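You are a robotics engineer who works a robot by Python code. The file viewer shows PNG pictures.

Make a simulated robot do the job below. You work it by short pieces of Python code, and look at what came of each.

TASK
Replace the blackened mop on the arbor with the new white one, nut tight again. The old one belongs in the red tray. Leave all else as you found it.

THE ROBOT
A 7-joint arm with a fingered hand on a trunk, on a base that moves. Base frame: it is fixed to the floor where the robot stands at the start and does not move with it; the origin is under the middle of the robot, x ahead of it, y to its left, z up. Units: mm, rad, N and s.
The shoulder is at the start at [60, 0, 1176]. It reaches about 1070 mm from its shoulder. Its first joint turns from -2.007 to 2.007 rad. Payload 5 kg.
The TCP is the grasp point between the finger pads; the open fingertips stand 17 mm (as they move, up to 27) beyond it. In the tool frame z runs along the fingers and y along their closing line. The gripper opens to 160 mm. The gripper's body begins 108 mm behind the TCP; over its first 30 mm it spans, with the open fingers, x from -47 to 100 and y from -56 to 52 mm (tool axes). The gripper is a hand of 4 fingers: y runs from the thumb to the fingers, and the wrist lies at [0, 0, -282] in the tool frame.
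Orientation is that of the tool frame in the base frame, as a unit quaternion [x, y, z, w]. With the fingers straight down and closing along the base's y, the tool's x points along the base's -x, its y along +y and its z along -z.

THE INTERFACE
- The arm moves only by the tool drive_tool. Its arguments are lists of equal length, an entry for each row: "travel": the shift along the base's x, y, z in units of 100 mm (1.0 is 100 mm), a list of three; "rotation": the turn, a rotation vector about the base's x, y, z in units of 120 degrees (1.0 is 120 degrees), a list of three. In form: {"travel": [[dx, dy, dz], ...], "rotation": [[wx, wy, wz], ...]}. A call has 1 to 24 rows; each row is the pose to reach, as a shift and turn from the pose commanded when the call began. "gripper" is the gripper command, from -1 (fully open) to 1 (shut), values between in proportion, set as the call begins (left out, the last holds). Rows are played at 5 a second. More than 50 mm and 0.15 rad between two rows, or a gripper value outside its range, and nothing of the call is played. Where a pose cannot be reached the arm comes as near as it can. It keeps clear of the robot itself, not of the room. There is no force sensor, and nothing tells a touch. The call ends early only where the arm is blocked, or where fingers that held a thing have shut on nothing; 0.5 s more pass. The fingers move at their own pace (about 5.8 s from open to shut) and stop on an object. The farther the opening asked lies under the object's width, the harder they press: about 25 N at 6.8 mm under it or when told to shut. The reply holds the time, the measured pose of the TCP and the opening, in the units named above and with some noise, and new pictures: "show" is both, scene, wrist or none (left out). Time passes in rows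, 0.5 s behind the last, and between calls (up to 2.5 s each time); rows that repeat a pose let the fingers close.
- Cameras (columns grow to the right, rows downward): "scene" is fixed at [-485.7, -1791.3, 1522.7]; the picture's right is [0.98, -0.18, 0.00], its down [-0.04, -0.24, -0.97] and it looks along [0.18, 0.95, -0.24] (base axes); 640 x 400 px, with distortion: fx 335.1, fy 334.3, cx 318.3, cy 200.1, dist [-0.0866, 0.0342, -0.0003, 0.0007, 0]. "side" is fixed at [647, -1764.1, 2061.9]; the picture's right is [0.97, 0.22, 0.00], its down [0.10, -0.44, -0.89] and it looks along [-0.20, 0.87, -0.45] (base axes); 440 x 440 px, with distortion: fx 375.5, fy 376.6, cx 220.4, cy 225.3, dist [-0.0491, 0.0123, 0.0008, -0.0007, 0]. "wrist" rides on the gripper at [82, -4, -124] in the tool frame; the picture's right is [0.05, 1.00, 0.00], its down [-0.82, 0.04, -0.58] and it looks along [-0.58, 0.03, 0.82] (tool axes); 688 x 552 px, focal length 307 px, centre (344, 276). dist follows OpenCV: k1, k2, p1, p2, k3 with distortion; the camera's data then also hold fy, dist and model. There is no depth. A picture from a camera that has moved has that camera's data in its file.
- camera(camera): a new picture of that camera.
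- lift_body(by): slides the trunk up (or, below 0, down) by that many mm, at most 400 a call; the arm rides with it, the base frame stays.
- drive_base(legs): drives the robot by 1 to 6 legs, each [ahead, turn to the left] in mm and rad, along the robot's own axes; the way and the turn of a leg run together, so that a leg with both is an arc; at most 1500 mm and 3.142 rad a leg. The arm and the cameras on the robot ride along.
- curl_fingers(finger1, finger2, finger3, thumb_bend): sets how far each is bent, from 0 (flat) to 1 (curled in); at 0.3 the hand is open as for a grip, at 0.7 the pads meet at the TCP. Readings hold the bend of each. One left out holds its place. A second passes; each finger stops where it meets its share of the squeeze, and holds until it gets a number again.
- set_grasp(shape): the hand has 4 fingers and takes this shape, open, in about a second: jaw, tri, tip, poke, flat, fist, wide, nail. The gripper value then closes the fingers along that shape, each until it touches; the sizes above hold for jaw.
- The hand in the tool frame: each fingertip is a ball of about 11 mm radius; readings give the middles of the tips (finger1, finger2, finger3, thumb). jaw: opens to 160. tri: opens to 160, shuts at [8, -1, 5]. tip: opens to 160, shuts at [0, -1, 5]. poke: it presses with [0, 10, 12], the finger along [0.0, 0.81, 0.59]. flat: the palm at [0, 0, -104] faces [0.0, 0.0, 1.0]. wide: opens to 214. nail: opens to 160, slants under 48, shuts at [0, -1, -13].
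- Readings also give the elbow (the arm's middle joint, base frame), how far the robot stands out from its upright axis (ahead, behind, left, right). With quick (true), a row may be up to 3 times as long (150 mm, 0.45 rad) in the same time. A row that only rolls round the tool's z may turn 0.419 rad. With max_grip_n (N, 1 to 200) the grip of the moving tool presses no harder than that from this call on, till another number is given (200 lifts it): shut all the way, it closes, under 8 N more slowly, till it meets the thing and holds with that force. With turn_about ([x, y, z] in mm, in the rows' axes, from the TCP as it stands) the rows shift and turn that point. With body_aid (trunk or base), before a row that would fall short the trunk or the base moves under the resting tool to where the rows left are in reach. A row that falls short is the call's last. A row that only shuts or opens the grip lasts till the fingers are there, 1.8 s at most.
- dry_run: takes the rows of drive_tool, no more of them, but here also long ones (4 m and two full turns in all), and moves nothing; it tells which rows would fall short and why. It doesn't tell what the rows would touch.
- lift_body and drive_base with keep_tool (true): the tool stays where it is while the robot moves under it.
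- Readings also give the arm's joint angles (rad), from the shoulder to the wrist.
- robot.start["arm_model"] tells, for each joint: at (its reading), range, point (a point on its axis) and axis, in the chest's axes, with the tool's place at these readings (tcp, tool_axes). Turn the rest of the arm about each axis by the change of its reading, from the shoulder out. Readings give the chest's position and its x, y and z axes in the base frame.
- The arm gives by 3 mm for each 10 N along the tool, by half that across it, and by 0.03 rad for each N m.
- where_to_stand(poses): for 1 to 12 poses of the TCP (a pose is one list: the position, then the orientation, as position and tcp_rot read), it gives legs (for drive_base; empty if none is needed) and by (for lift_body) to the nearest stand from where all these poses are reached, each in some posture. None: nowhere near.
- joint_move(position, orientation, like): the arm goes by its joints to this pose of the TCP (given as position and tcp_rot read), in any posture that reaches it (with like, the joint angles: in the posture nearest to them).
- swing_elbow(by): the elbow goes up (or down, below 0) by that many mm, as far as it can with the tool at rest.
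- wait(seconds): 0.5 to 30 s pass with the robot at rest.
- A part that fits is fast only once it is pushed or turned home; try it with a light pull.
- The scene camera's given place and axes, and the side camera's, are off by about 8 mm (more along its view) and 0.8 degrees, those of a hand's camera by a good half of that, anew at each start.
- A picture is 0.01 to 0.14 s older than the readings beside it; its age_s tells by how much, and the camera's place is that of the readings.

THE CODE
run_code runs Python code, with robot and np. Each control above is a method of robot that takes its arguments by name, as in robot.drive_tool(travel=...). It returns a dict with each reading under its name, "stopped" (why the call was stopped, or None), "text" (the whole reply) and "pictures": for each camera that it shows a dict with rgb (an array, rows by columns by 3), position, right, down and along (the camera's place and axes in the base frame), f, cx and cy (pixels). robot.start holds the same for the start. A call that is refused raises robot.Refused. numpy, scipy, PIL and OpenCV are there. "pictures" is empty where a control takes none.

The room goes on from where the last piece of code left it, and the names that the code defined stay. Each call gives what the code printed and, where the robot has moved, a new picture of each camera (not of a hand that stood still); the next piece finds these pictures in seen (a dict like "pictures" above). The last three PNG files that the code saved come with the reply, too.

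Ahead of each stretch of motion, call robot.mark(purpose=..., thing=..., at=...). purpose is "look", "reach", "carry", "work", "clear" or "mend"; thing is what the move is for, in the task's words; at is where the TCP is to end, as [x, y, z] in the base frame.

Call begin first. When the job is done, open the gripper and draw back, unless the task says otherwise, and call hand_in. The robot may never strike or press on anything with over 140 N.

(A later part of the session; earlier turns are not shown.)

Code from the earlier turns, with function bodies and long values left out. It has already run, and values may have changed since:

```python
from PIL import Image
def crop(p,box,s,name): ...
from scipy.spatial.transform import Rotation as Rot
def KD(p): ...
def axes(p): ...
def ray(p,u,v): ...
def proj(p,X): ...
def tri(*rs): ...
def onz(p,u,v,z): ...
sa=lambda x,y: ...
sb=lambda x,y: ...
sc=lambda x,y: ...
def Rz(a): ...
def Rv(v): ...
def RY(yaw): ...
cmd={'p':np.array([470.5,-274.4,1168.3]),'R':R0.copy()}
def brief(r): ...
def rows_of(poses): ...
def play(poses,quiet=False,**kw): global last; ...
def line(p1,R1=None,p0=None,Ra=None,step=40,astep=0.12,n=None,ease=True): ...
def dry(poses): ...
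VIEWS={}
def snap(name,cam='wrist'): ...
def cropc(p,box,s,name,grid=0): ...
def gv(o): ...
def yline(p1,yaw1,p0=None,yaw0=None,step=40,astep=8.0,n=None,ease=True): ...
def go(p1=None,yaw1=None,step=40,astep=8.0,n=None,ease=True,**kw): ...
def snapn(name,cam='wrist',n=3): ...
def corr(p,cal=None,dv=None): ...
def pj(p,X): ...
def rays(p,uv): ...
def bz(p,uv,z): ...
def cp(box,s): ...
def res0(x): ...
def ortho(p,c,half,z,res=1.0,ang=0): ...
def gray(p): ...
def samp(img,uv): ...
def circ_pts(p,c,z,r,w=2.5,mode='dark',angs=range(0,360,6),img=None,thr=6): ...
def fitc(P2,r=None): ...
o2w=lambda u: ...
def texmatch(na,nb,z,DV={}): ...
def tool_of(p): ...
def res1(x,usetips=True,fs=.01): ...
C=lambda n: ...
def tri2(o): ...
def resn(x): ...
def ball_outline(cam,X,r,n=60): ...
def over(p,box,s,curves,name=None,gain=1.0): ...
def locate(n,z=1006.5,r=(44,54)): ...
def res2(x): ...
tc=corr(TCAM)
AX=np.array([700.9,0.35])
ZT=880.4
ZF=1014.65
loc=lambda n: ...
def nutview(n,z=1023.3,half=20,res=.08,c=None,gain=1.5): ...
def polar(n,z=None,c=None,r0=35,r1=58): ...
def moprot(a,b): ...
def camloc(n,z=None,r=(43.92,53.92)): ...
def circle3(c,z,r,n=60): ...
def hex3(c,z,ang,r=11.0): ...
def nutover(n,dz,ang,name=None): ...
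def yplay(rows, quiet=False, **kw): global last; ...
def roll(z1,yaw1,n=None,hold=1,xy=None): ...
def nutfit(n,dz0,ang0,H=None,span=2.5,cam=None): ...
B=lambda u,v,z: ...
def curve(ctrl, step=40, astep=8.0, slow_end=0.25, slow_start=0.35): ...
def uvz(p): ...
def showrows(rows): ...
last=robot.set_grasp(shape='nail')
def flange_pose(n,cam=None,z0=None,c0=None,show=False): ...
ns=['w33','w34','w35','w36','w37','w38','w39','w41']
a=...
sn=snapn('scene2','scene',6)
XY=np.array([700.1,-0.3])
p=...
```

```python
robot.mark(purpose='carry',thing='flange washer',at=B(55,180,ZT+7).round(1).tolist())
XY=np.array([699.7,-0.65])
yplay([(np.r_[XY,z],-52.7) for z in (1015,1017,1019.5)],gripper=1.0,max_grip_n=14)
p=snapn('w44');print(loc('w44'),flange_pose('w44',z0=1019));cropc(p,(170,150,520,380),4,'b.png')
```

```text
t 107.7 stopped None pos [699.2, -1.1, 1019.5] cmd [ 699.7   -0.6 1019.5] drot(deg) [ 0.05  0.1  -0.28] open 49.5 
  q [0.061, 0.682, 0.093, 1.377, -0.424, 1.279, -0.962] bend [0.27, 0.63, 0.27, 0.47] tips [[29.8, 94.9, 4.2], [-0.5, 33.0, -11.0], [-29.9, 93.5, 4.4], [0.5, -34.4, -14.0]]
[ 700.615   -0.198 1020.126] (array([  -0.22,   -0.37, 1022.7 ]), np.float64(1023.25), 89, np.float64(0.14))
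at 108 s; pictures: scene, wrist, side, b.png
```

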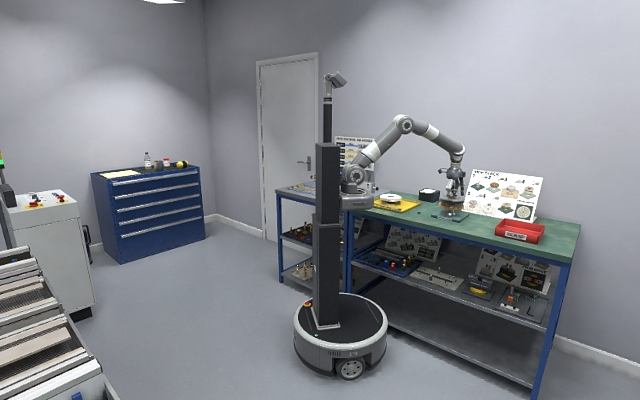

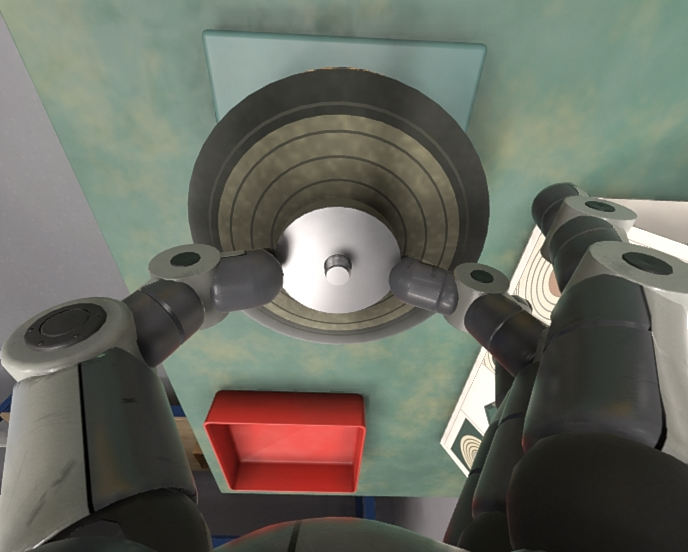

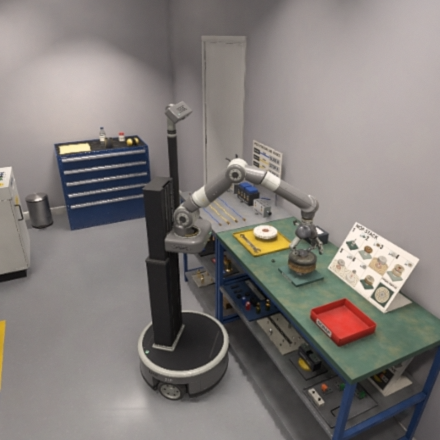

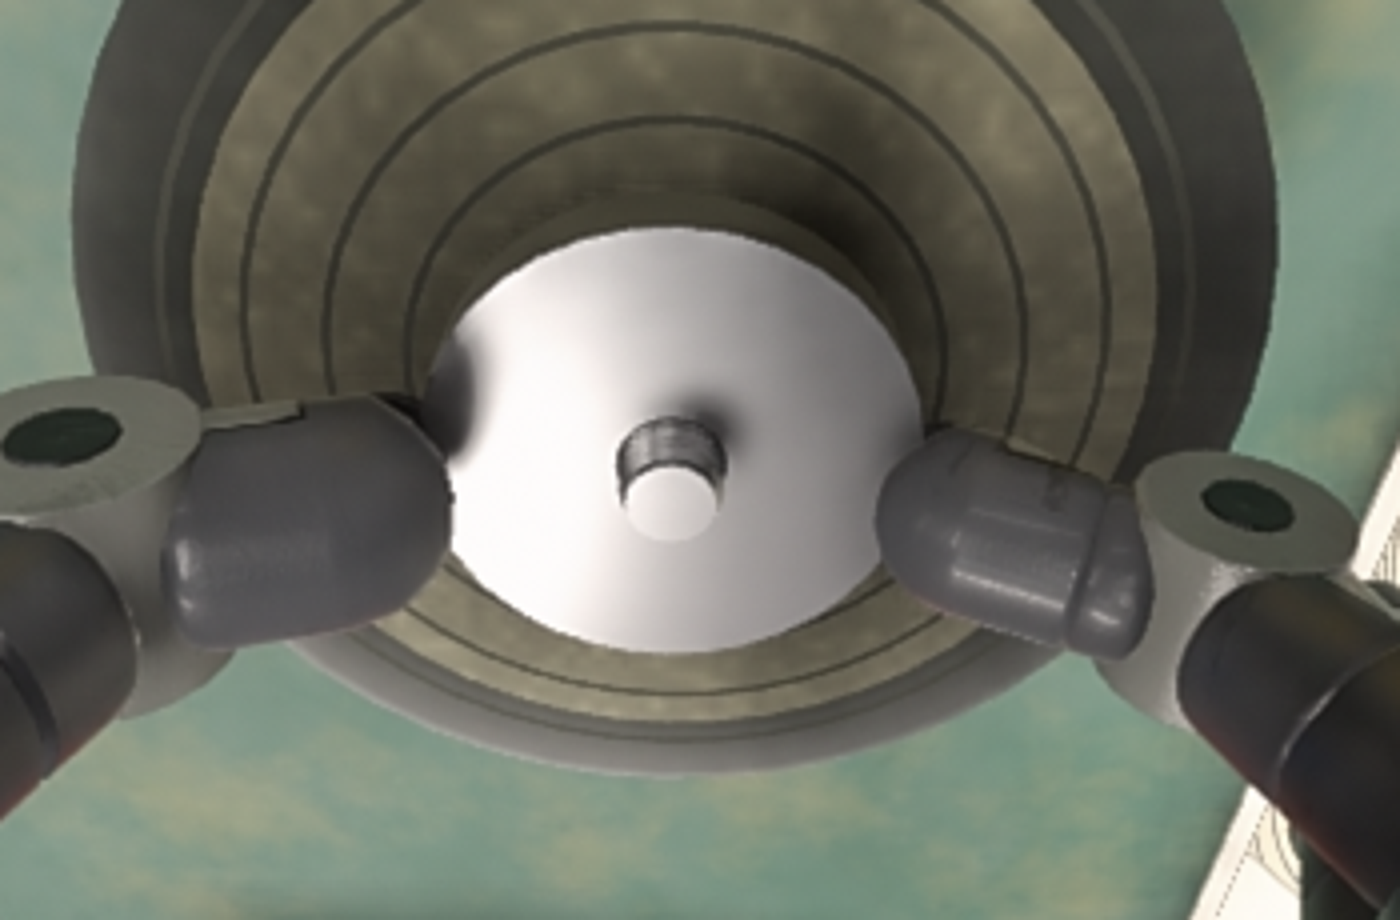

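```python
def cmdcam(n,off=(0,0,0)):
    # camera from the commanded pose
    v=VIEWS[n];R=v['cmdR'];q=dict(v);q.update(position=v['cmdp']+off+R@tc['position'],right=R@tc['right'],down=R@tc['down'],along=R@tc['along'],f=tc['f']);return q
c22=cp((260,180),6)
hv=[c22(477,220),c22(585,284),c22(578,393),c22(468,447),c22(362,384),c22(365,274)]
for cam in (corr(VIEWS['w22']),cmdcam('w22')):
    Q=bz(cam,hv,ZT+10);c=Q.mean(0);print(uvz(c),np.linalg.norm(Q-c,axis=1).mean(),np.degrees(np.arctan2(*(Q-c)[:,1::-1].T))%60)
robot.mark(purpose='carry',thing='flange washer',at=B(-65,180,897.5).round(1).tolist())
rows=[(np.r_[XY+[0.1,0.2],z],-52.7) for z in (1023,1028,1034,1041,1049)]
sv=cmd['p'].copy();cmd['p']=rows[-1][0]
rows+=curve([(B(0,0,1062),-52.7),(B(-65,180,1065),-52.7),(B(-65,180,980),-52.7),(B(-65,180,915),-52.7)],step=28,slow_start=.3,slow_end=.3);cmd['p']=sv
showrows(rows);assert len(rows)<=24
yplay(rows)
p=snapn('w45');cropc(p,(170,150,520,380),4,'b.png')
```

```text
[-64.387 180.797 890.4  ] 11.22887887595003 [7.278 7.139 8.561 7.19  5.84  6.972]
[-64.596 181.442 890.4  ] 11.157568343899145 [7.24  7.022 8.442 7.138 5.715 6.864]
19 [(-1, 0, 1023, -53), (-1, 0, 1028, -53), (-1, 0, 1034, -53), (-1, 0, 1041, -53), (-1, 0, 1049, -53), (-3, 5, 1055, -53), (-8, 21, 1059, -53), (-16, 44, 1062, -53), (-25, 70, 1063, -53), (-35, 96, 1064, -53), (-44, 122, 1062, -53), (-53, 148, 1058, -53), (-62, 171, 1045, -53), (-65, 180, 1020, -53), (-65, 180, 993, -53), (-65, 180, 965, -53), (-65, 180, 940, -53), (-65, 180, 923, -53), (-65, 180, 915, -53)]
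t 112.0 stopped None pos [541.2, 104.9, 915.6] cmd [540.1 104.1 915. ] drot(deg) [ 0.05  0.1  -0.28] open 49.5 
  q [-0.105, 0.529, 0.131, 1.983, -0.304, 0.744, -0.532] bend [0.27, 0.63, 0.27, 0.47] tips [[30.4, 94.9, 4.0], [-0.5, 33.0, -11.0], [-29.9, 93.5, 4.4], [0.5, -34.4, -14.0]]
at 112 s; pictures: scene, wrist, side, b.png
```

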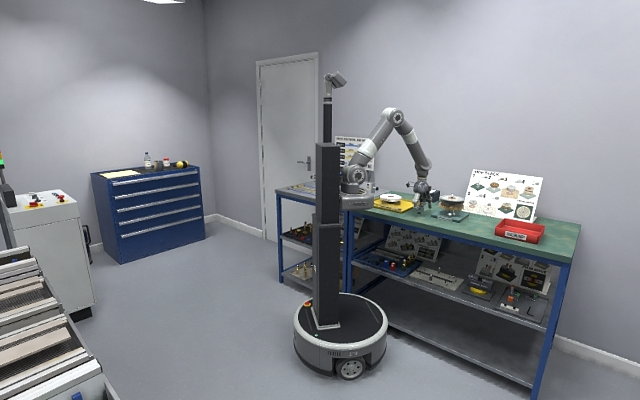

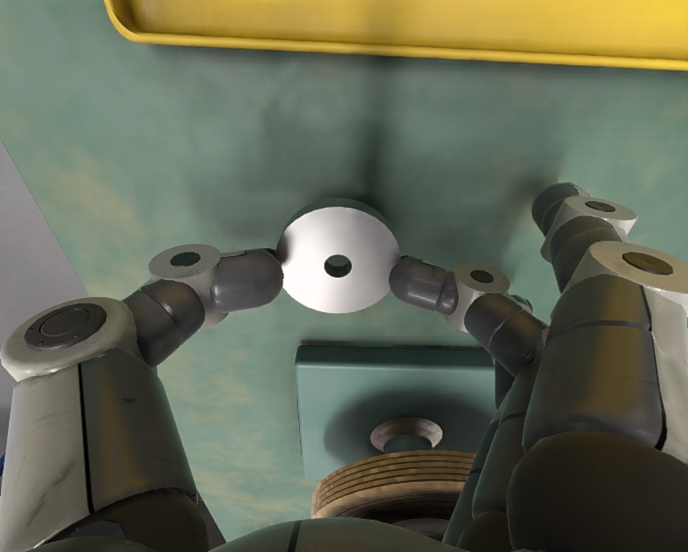

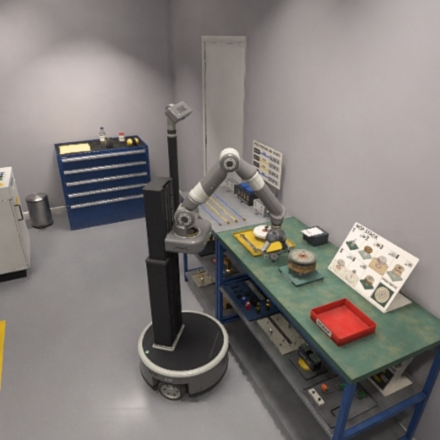

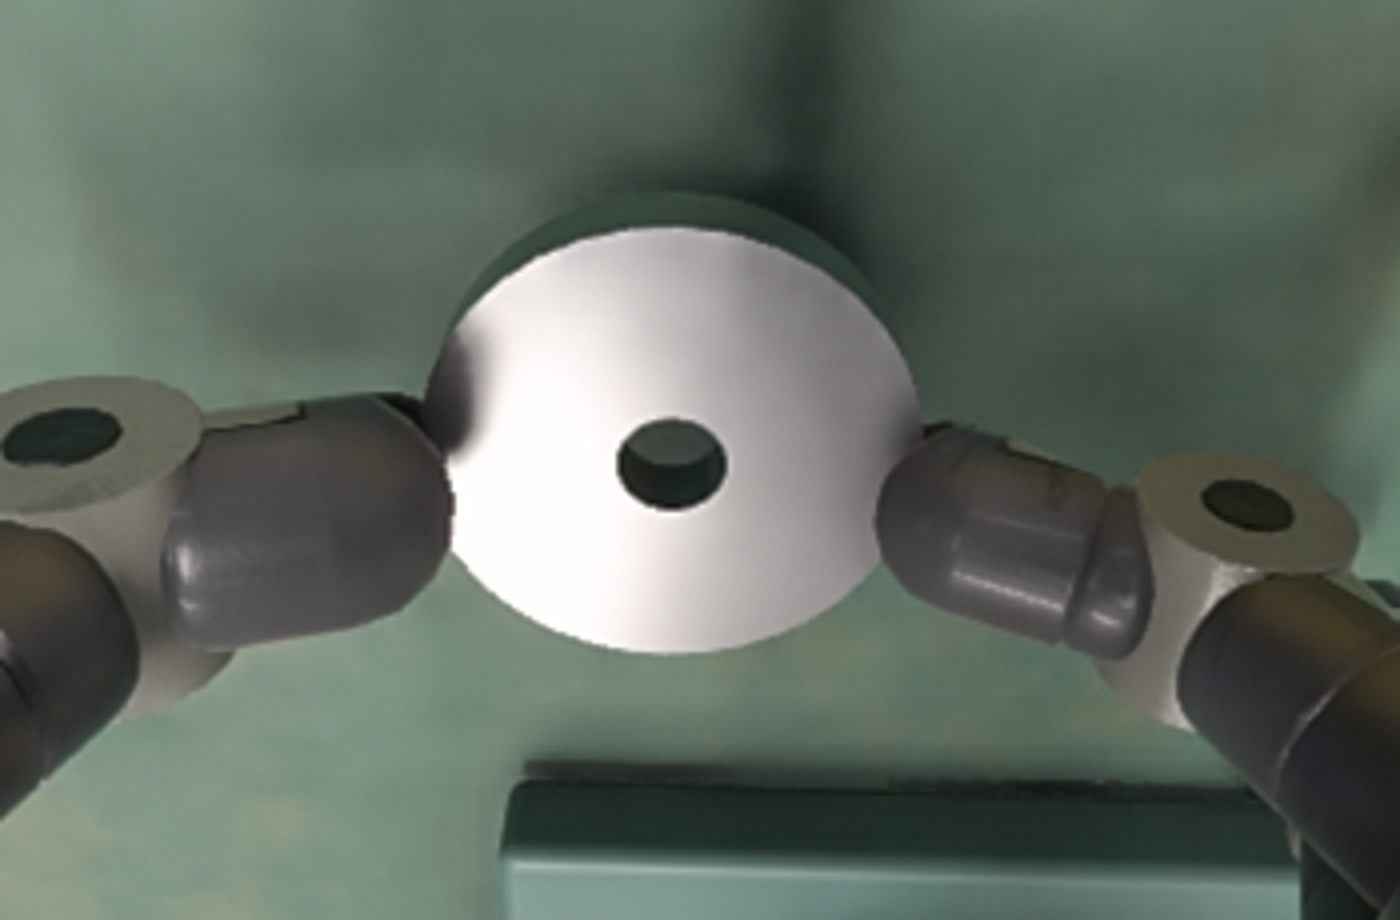

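```python
yplay([(B(-64.9,181.1,z),-52.7) for z in (908,902,898.8,897.0)])
p=snapn('w46');cropc(p,(170,150,520,380),3,'a.png')
robot.mark(purpose='clear',thing='flange washer',at=B(-65,181,935).round(1).tolist())
yplay([(B(-64.9,181.1,z),-52.7) for z in (897.5,901,908,920,935)],gripper=gv(85))
p=snapn('w47');cropc(p,(170,100,520,330),3,'b.png')
```

```text
t 113.0 stopped None pos [540.3, 105.9, 897.6] cmd [539.5 105.1 897. ] drot(deg) [-0.05  0.15 -0.28] open 46.3 
  q [-0.11, 0.562, 0.126, 1.986, -0.3, 0.7, -0.511] bend [0.27, 0.63, 0.27, 0.47] tips [[30.4, 94.9, 4.0], [-0.5, 33.0, -11.0], [-29.9, 93.5, 4.4], [0.5, -34.4, -14.0]]
t 115.7 stopped None pos [538.5, 105.0, 936.1] cmd [539.5 105.1 935. ] drot(deg) [ 0.05  0.1  -0.28] open 85.6 
  q [-0.099, 0.483, 0.138, 1.986, -0.309, 0.791, -0.552] bend [0.02, 0.49, 0.06, 0.49] tips [[29.7, 122.7, -13.4], [0.2, 53.2, 7.0], [-29.8, 118.5, -9.4], [-0.5, -54.8, 4.5]]
at 116 s; pictures: scene, wrist, side, a.png, b.png
```

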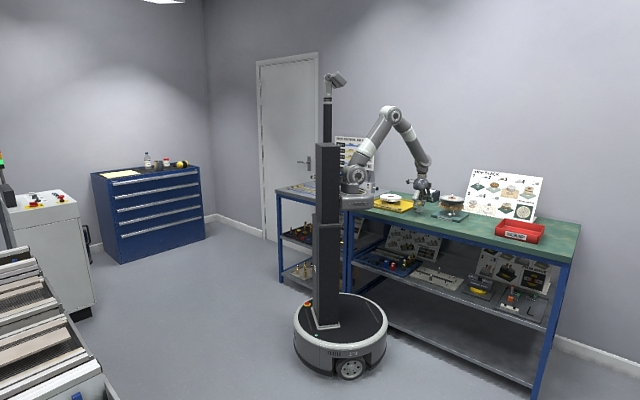

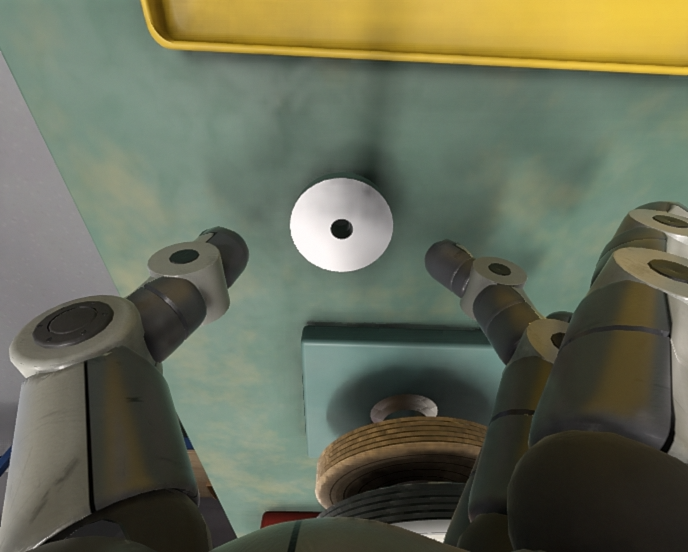

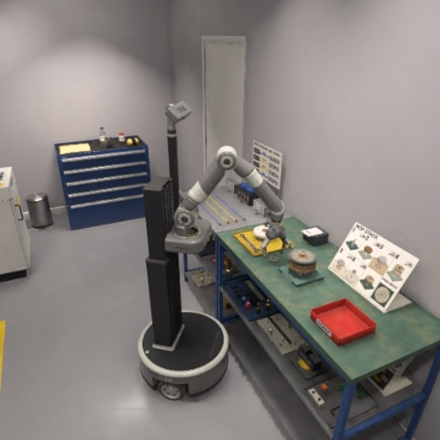

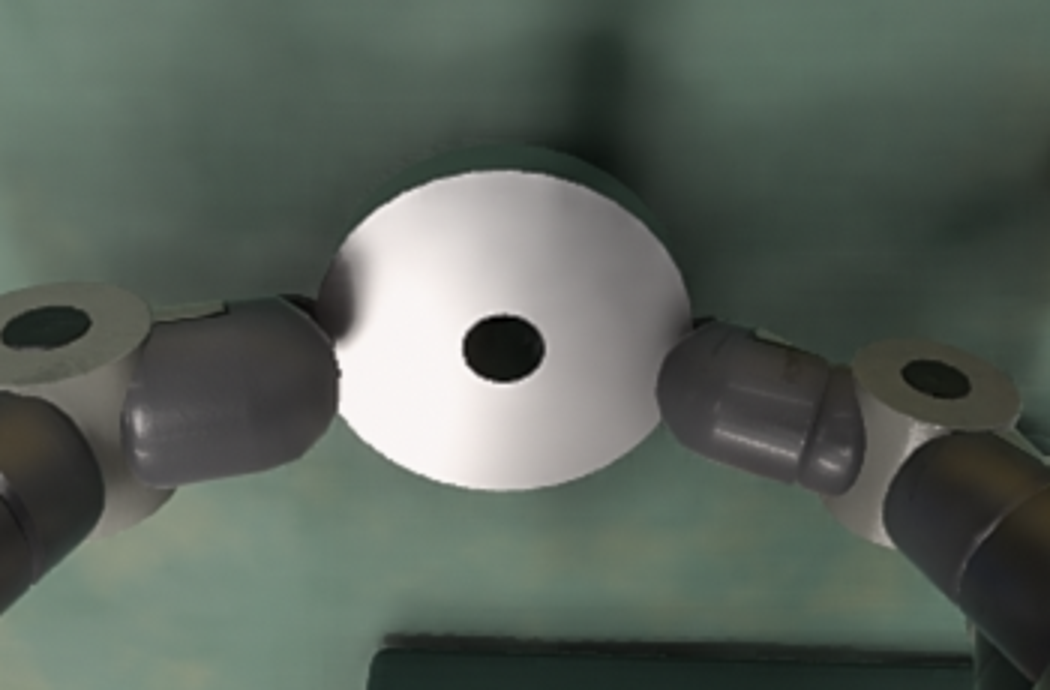

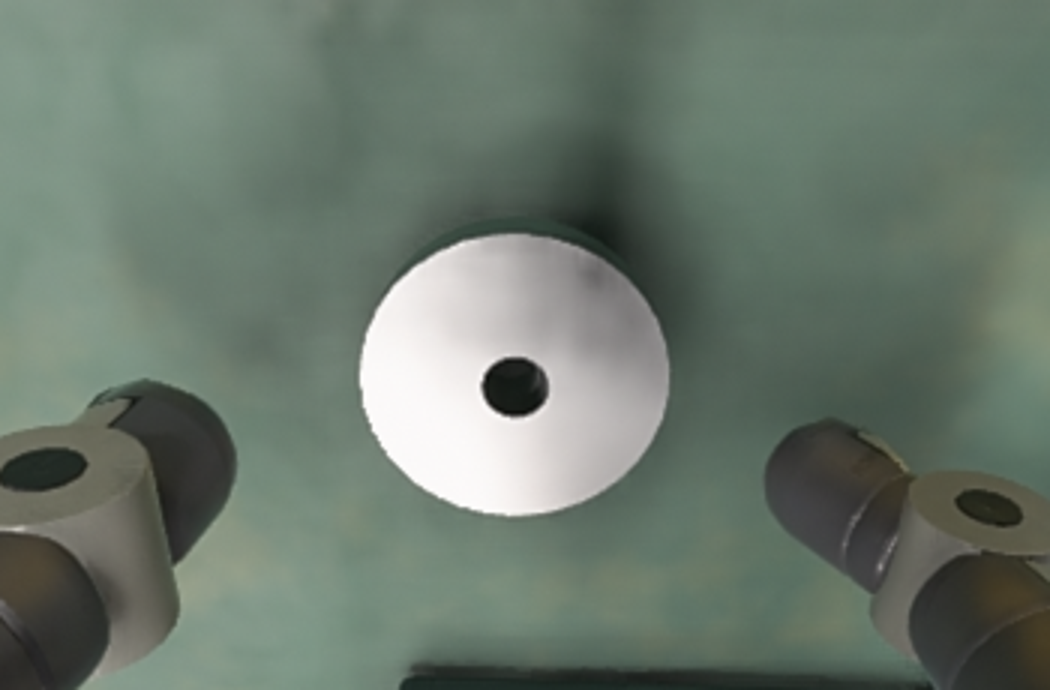

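```python
c47=corr(VIEWS['w47'])
im=over(VIEWS['w47'],(300,390,500,545),6,[pj(c47,circle3(AX,z,73.5,200)) for z in (940,960,980,1000)],gain=1.7)
Image.fromarray(im).save('a.png')
c=C('w1')
im=over(VIEWS['w1'],(265,175,420,325),6,[pj(c,circle3(AX,z,73.5,100)) for z in (940,960,980,1000)],gain=1.5)
Image.fromarray(im).save('b.png')
ims=[ortho(corr(VIEWS[n]),B(-50,-420,0),200,z,.8,ang=37.3-90)[0] for z in (ZT,ZT+45) for n in ('w0','w2','w23')]
Image.fromarray(np.vstack([np.hstack(ims[:3]),np.hstack(ims[3:])])).save('c.png')
print('white',[ (uvz(t[0]),t[1]) for t in [tri2({'w4':(190+1045/4-.5,350+347/4-.5),'w10':(304,465.5)})]])
for a,b,c_ in (((209,374),(299,420),(234,454)),((282,423),(405,417),(356,457)),((360,389),(407,343),(362,388))):
    t=tri2({'w0':a,'w2':b,'w23':c_});print(uvz(t[0]),t[1])
```

```text
white [(array([ 38.262, 438.359, 935.776]), [0.4, 0.4])]
[-167.255 -500.137  935.046] [1.3, 3.5, 3.6]
[  46.149 -515.593  927.573] [1.8, 1.9, 0.7]
[  43.182 -308.955  924.591] [1.0, 1.3, 1.6]
at 116 s; pictures: a.png, b.png, c.png
```

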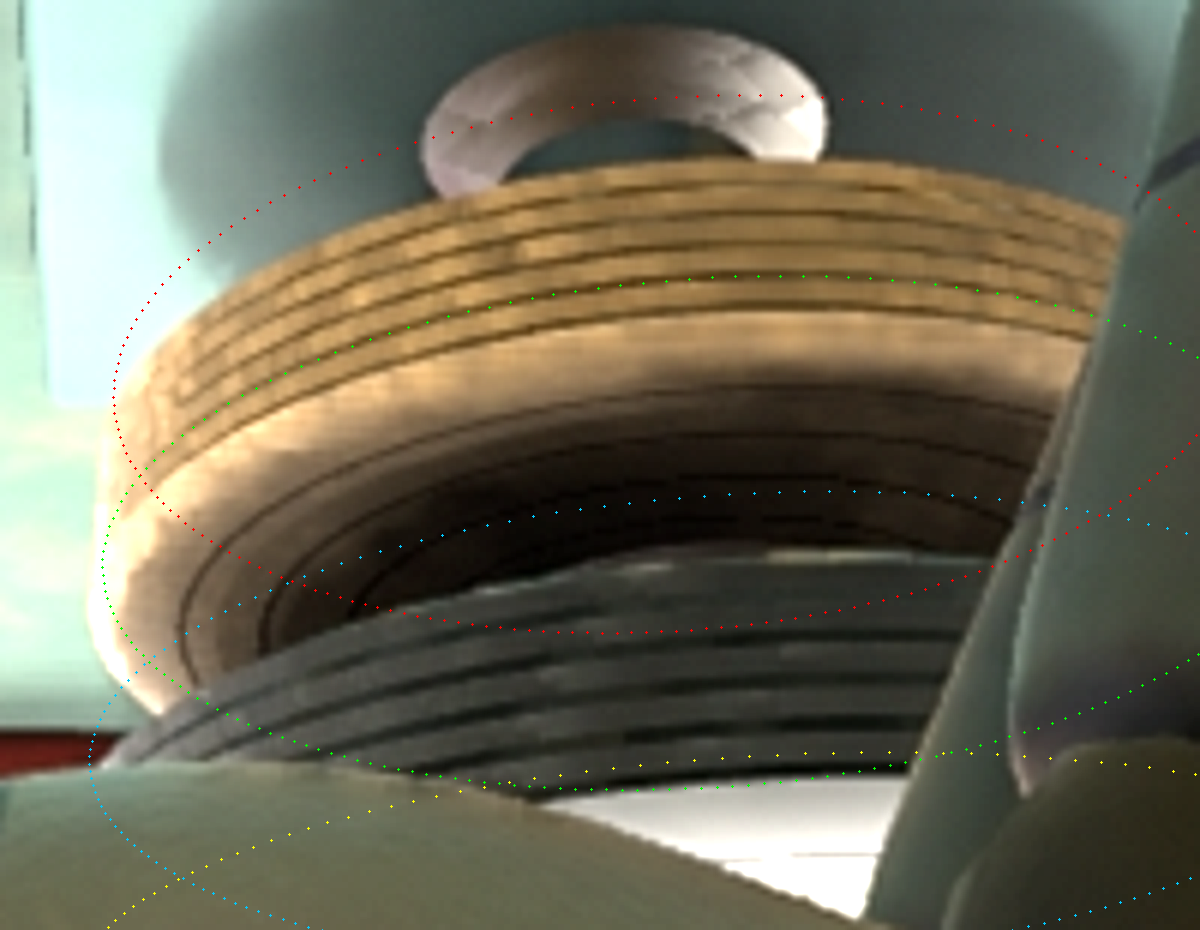

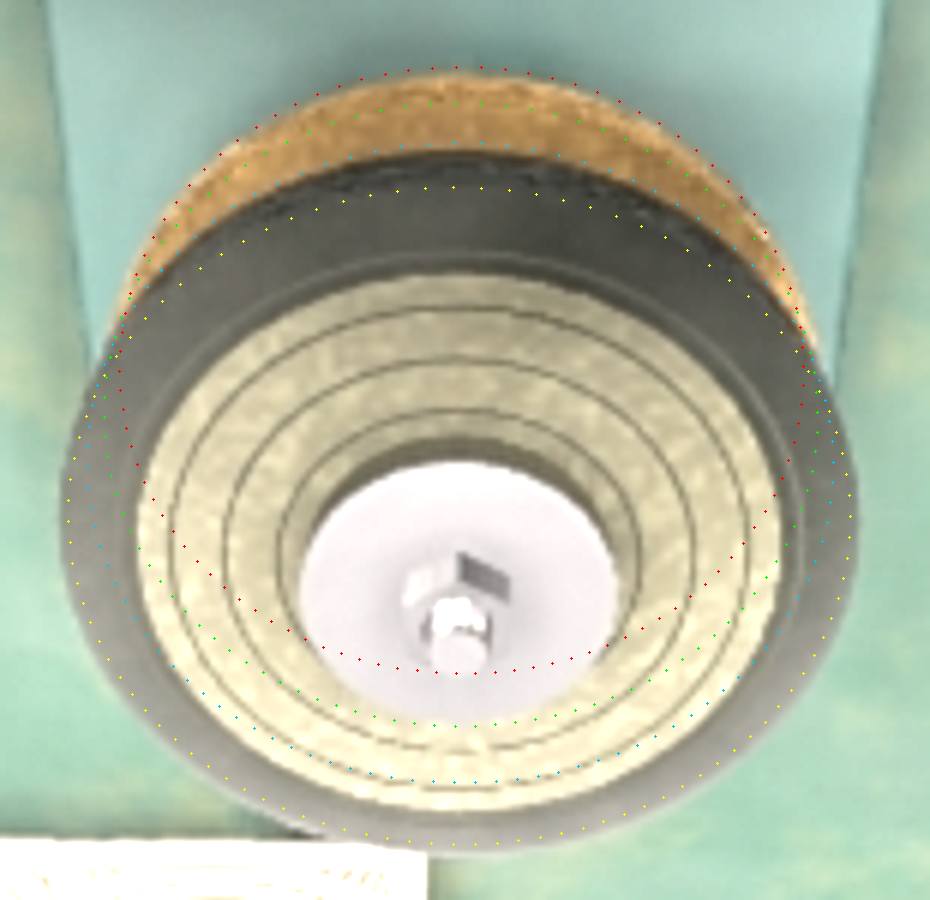

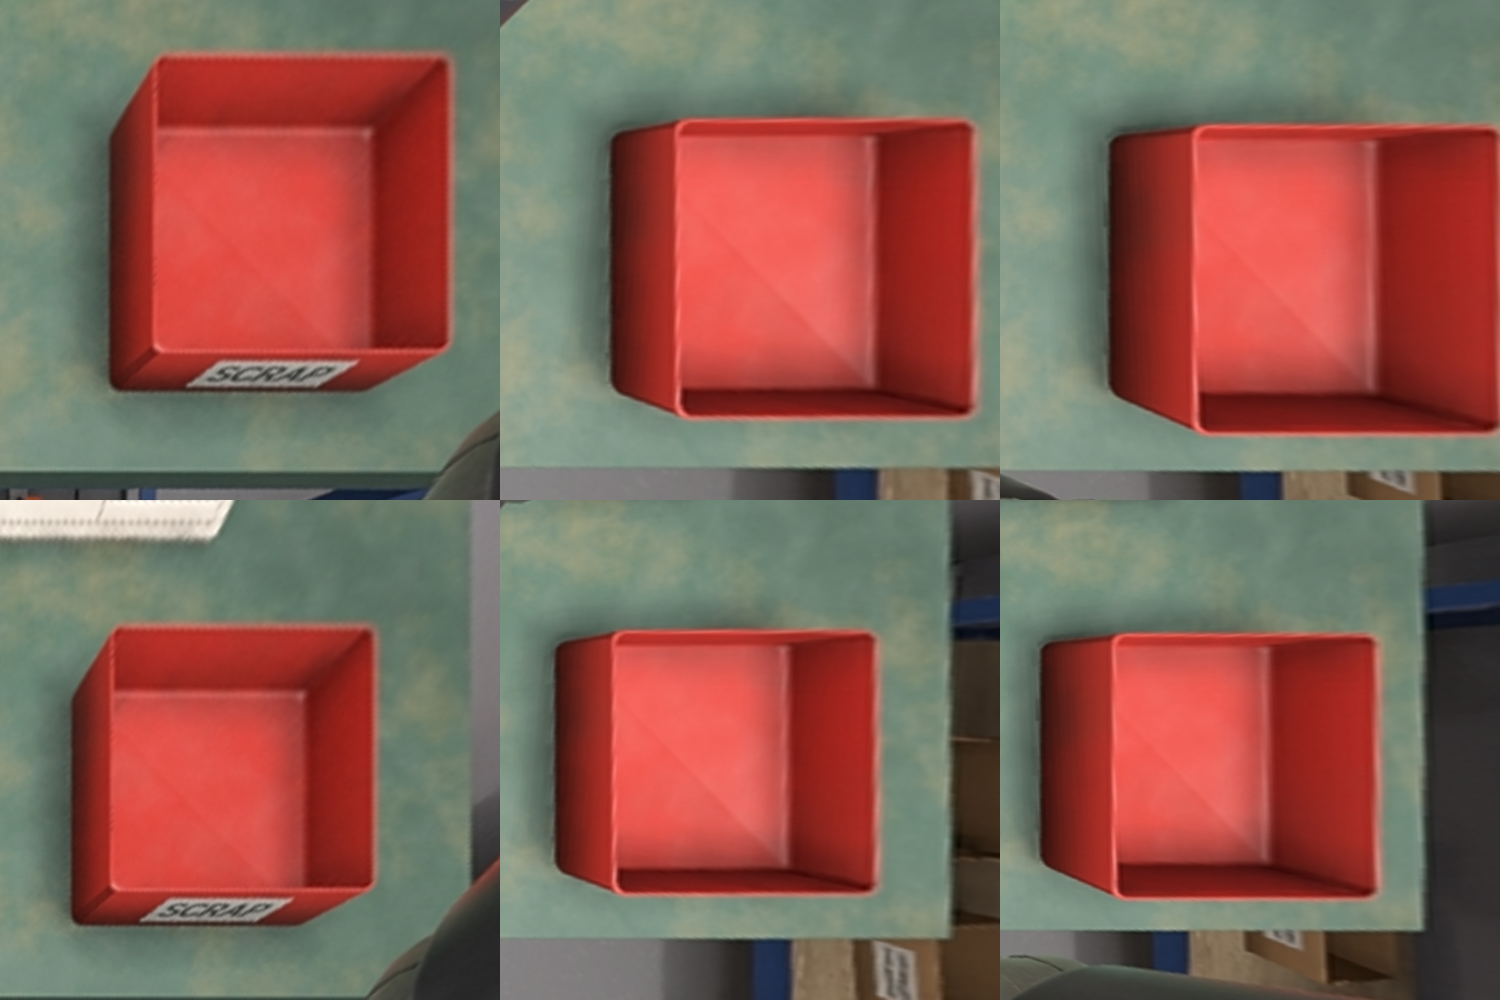

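```python
Q=lambda yaw:Rot.from_matrix(RY(yaw)).as_quat().tolist()
RED=B(-59,-416,900)
poses=[B(0,0,1000).tolist()+Q(-52.7),B(0,0,1075).tolist()+Q(-52.7),RED.tolist()+Q(-97.7),B(-59,-416,980).tolist()+Q(-97.7),B(38,438,930).tolist()+Q(-52.7),B(-65,181,898).tolist()+Q(-52.7)]
r=robot.where_to_stand(poses=poses);print(r['text'])
dry([(B(-65,181,1070),RY(-52.7)),(B(-59,-416,1000),RY(-97.7)),(RED,RY(-97.7))])
sd=snapn('side2','side');sn=snapn('scene3','scene')
crop(sd,(125,270,345,440),5,'a.png');crop(sn,(270,200,570,400),4,'b.png')
a=Image.fromarray(VIEWS['w0']['rgb']).crop((200,0,688,280)).resize((1220,700),Image.LANCZOS);a.save('c.png')
```

```text
legs: [[0.0, -0.927], [375.0, 0.0], [0.0, 0.927]]
by: 0.0
would fall short: row 2, 3 (row 2: the arm is stretched; short by 176.0 mm and 0.227 rad; no clear posture reaches the last pose from here; it does with the base 300.0 mm ahead and 0.0 to the left; with body_aid the robot looks for a place from which the rows are in reach)
fingertips at the last pose, as now bent (base frame): [[1032.0, -353.0, 913.0], [958.0, -373.0, 893.0], [1019.0, -412.0, 909.0], [851.0, -359.0, 897.0]]
at 116 s; pictures: scene, wrist, side, a.png, b.png, c.png
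```

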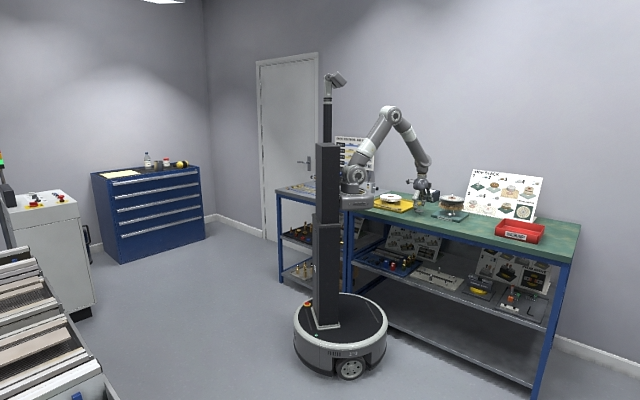

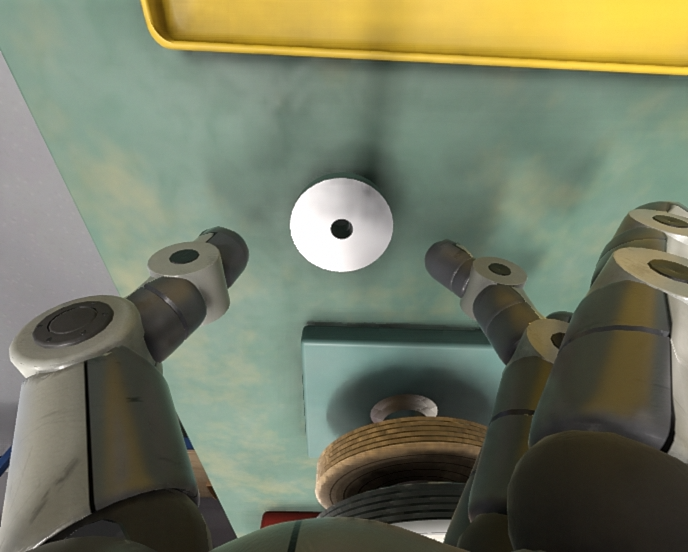

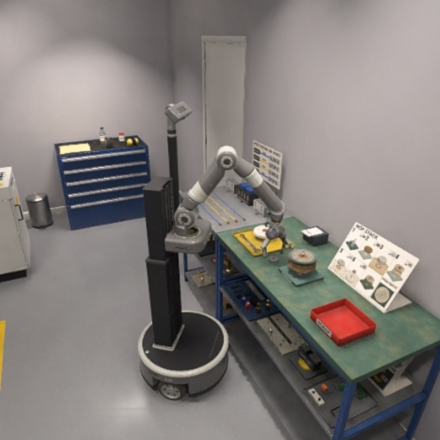

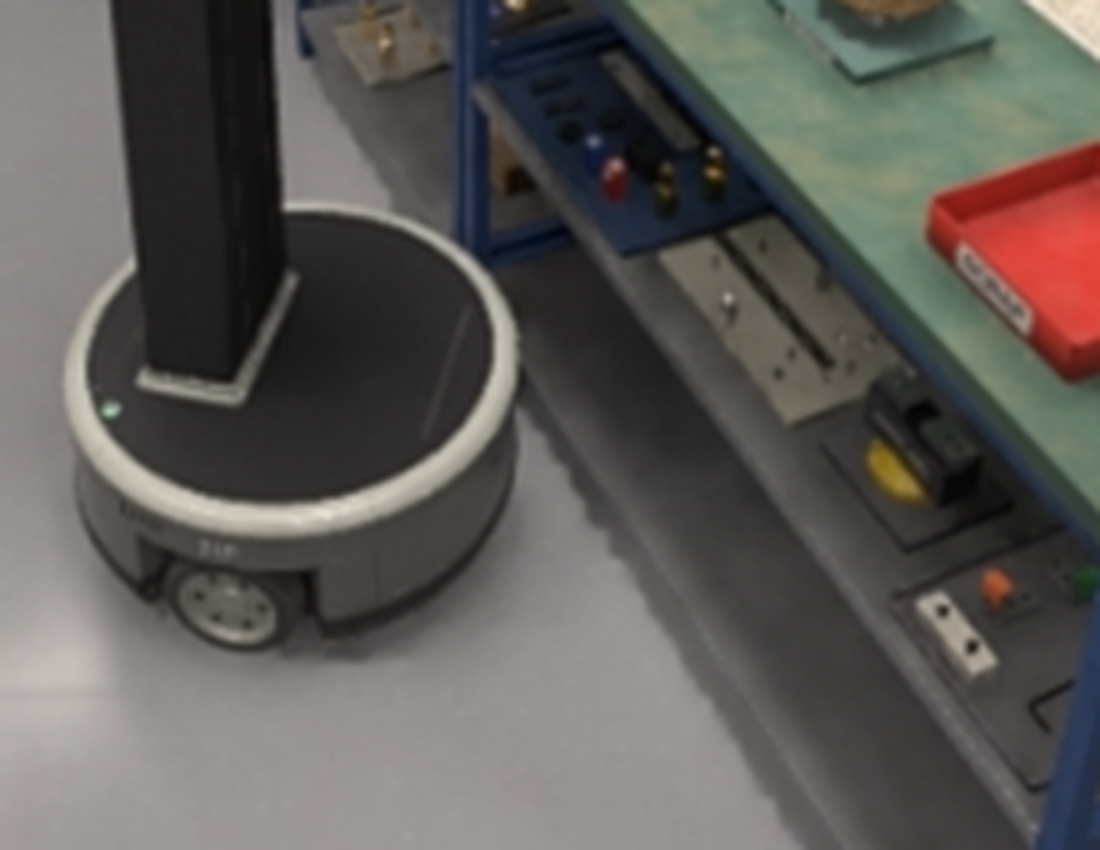

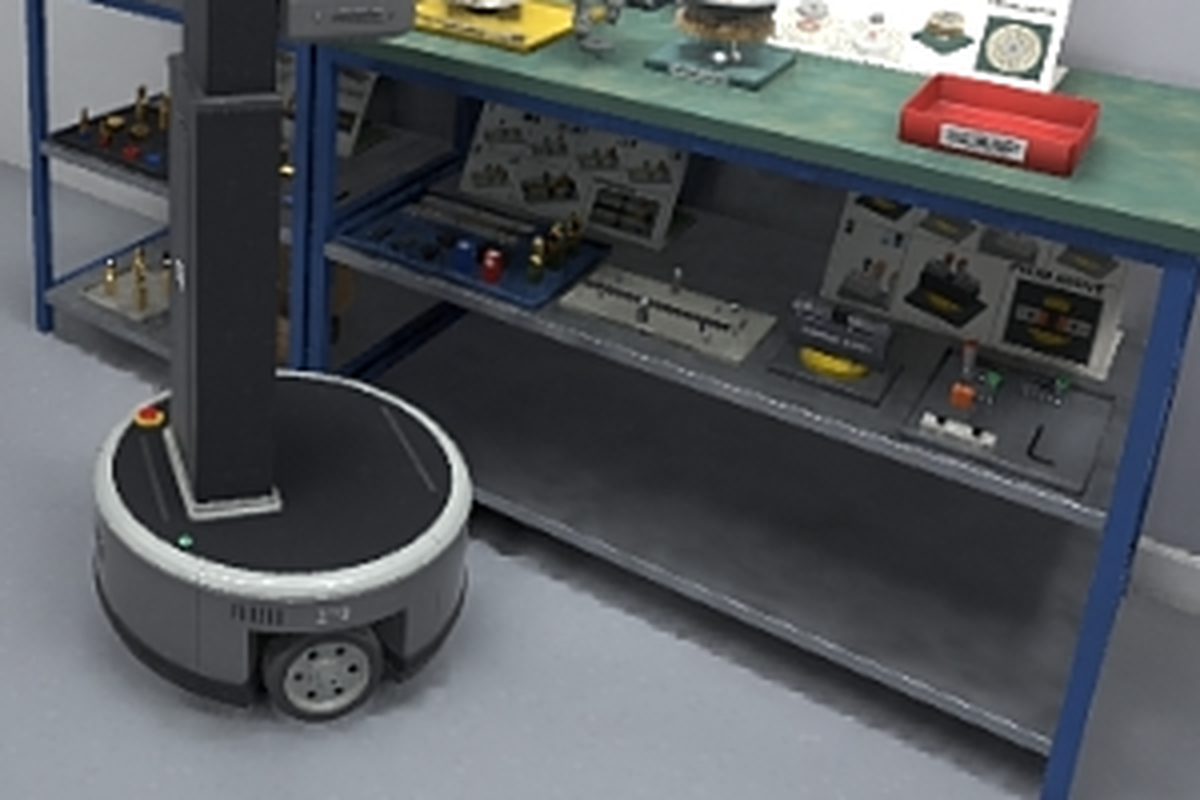

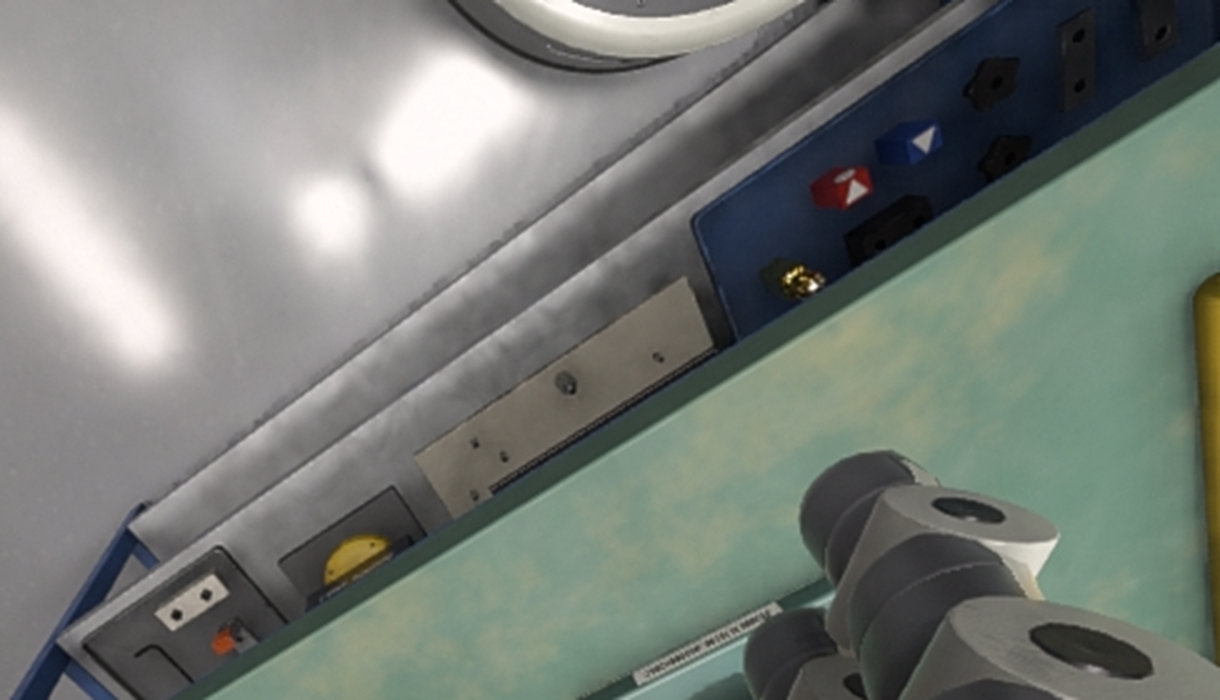

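```python
for z in (80,130,180): print(z,[uvz(q).round() for q in bz(C('w0'),[(200+300/2.5,395/2.5),(200+700/2.5,103/2.5)],z)])
robot.mark(purpose='reach',thing='blackened mop',at=[700.3,-0.1,1000.3])
rows=curve([(B(-65,181,1085),-52.7),(np.array([700.3,-0.1,1062]),-52.7)],step=45,slow_end=.35);showrows(rows)
yplay(rows,gripper=gv(130),max_grip_n=200,quiet=True)
last=robot.set_grasp(shape='jaw');brief(last)
yplay([(np.array([700.3,-0.1,z]),-52.7) for z in (1050,1036,1028)],gripper=-1.0)
p=snapn('w48');print(loc('w48'));cropc(p,(170,50,520,380),3,'b.png')
```

```text
80 [array([-213., -280.,   80.]), array([-207.,  346.,   80.])]
130 [array([-221., -270.,  130.]), array([-216.,  330.,  130.])]
180 [array([-229., -260.,  180.]), array([-224.,  315.,  180.])]
8 [(-65, 181, 951, -53), (-63, 176, 981, -53), (-57, 158, 1021, -53), (-45, 125, 1048, -53), (-31, 85, 1062, -53), (-16, 44, 1065, -53), (-6, 15, 1064, -53), (-1, 0, 1062, -53)]
t 118.7 stopped None pos [700.0, 0.6, 1061.7] cmd [ 700.3   -0.1 1062. ] drot(deg) [ 0.05  0.1  -0.28] open 159.2 
  q [0.061, 0.642, 0.096, 1.333, -0.456, 1.384, -1.0] bend [0.26, 0.3, 0.3, 0.3] tips [[30.1, 94.7, 4.8], [-0.1, 91.2, 5.9], [-29.4, 89.9, 6.8], [0.0, -91.9, 4.4]]
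t 119.8 stopped None pos [700.3, -0.5, 1028.8] cmd [ 700.3   -0.1 1028. ] drot(deg) [-0.05  0.15 -0.28] open 159.9 
  q [0.063, 0.674, 0.098, 1.37, -0.433, 1.3, -0.967] bend [0.3, 0.3, 0.3, 0.3] tips [[30.1, 90.9, 5.7], [-0.4, 91.0, 7.4], [-30.3, 90.6, 5.9], [0.0, -91.9, 4.4]]
[ 700.019   -0.011 1027.747]
at 120 s; pictures: scene, wrist, side, b.png
```

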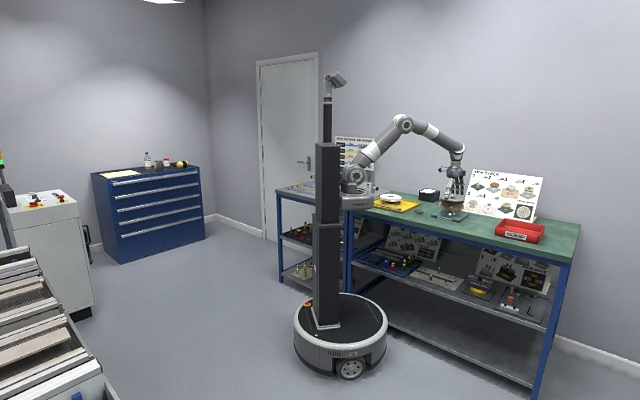

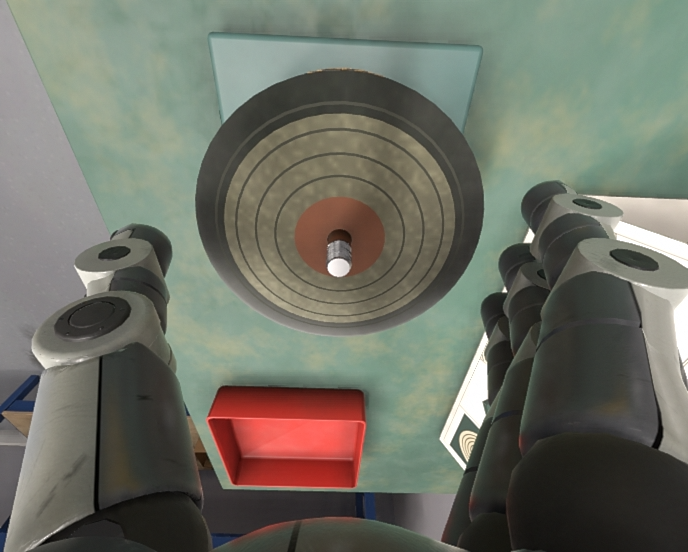

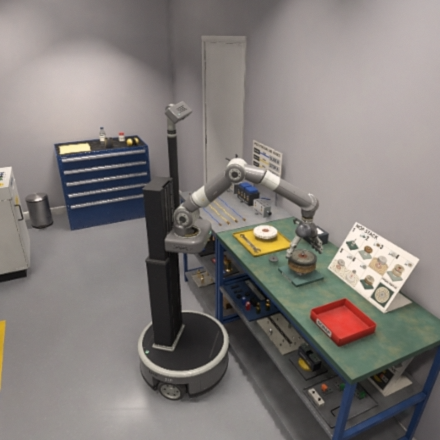

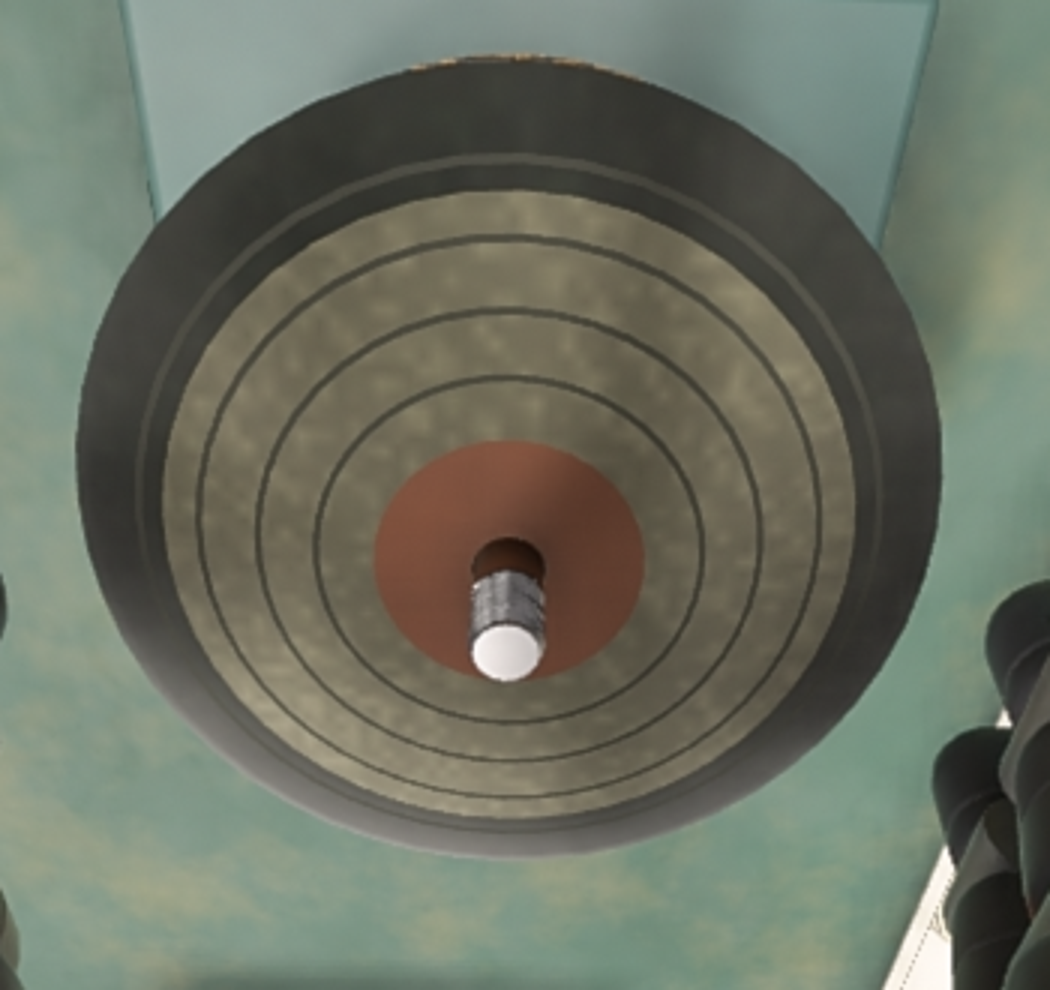

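```python
XY=np.array([700.6,0.1])
yplay([(np.r_[XY,z],-52.7) for z in (1019,1009,1003,1000.0)],quiet=True)
yplay([(np.r_[XY,1000.0],-52.7)]*2,gripper=1.0)
p=snapn('w49');print(loc('w49'))
robot.mark(purpose='carry',thing='blackened mop',at=B(-59,-416,902).round(1).tolist())
yplay([(np.r_[XY,z],-52.7) for z in (1002,1006,1011)])
p=snapn('w50');print(loc('w50'));cropc(p,(120,50,570,400),3,'b.png')
```

```text
t 123.1 stopped None pos [701.1, -0.6, 1000.2] cmd [ 700.6    0.1 1000. ] drot(deg) [ 0.1   0.21 -0.28] open 140.3 
  q [0.065, 0.707, 0.098, 1.391, -0.415, 1.234, -0.941] bend [0.38, 0.34, 0.38, 0.34] tips [[30.0, 75.2, 6.8], [0.5, 83.4, 6.6], [-29.8, 75.4, 6.0], [-0.9, -86.5, 4.2]]
[700.898   0.369 999.425]
t 124.1 stopped None pos [700.7, 0.4, 1012.0] cmd [ 700.6    0.1 1011. ] drot(deg) [ 0.05  0.1  -0.28] open 139.5 
  q [0.063, 0.695, 0.098, 1.381, -0.422, 1.26, -0.951] bend [0.38, 0.34, 0.38, 0.34] tips [[30.0, 75.2, 6.8], [0.5, 83.4, 6.6], [-29.8, 75.4, 6.0], [-0.9, -86.5, 4.2]]
[ 699.665    2.136 1011.801]
at 124 s; pictures: scene, wrist, side, b.png
```

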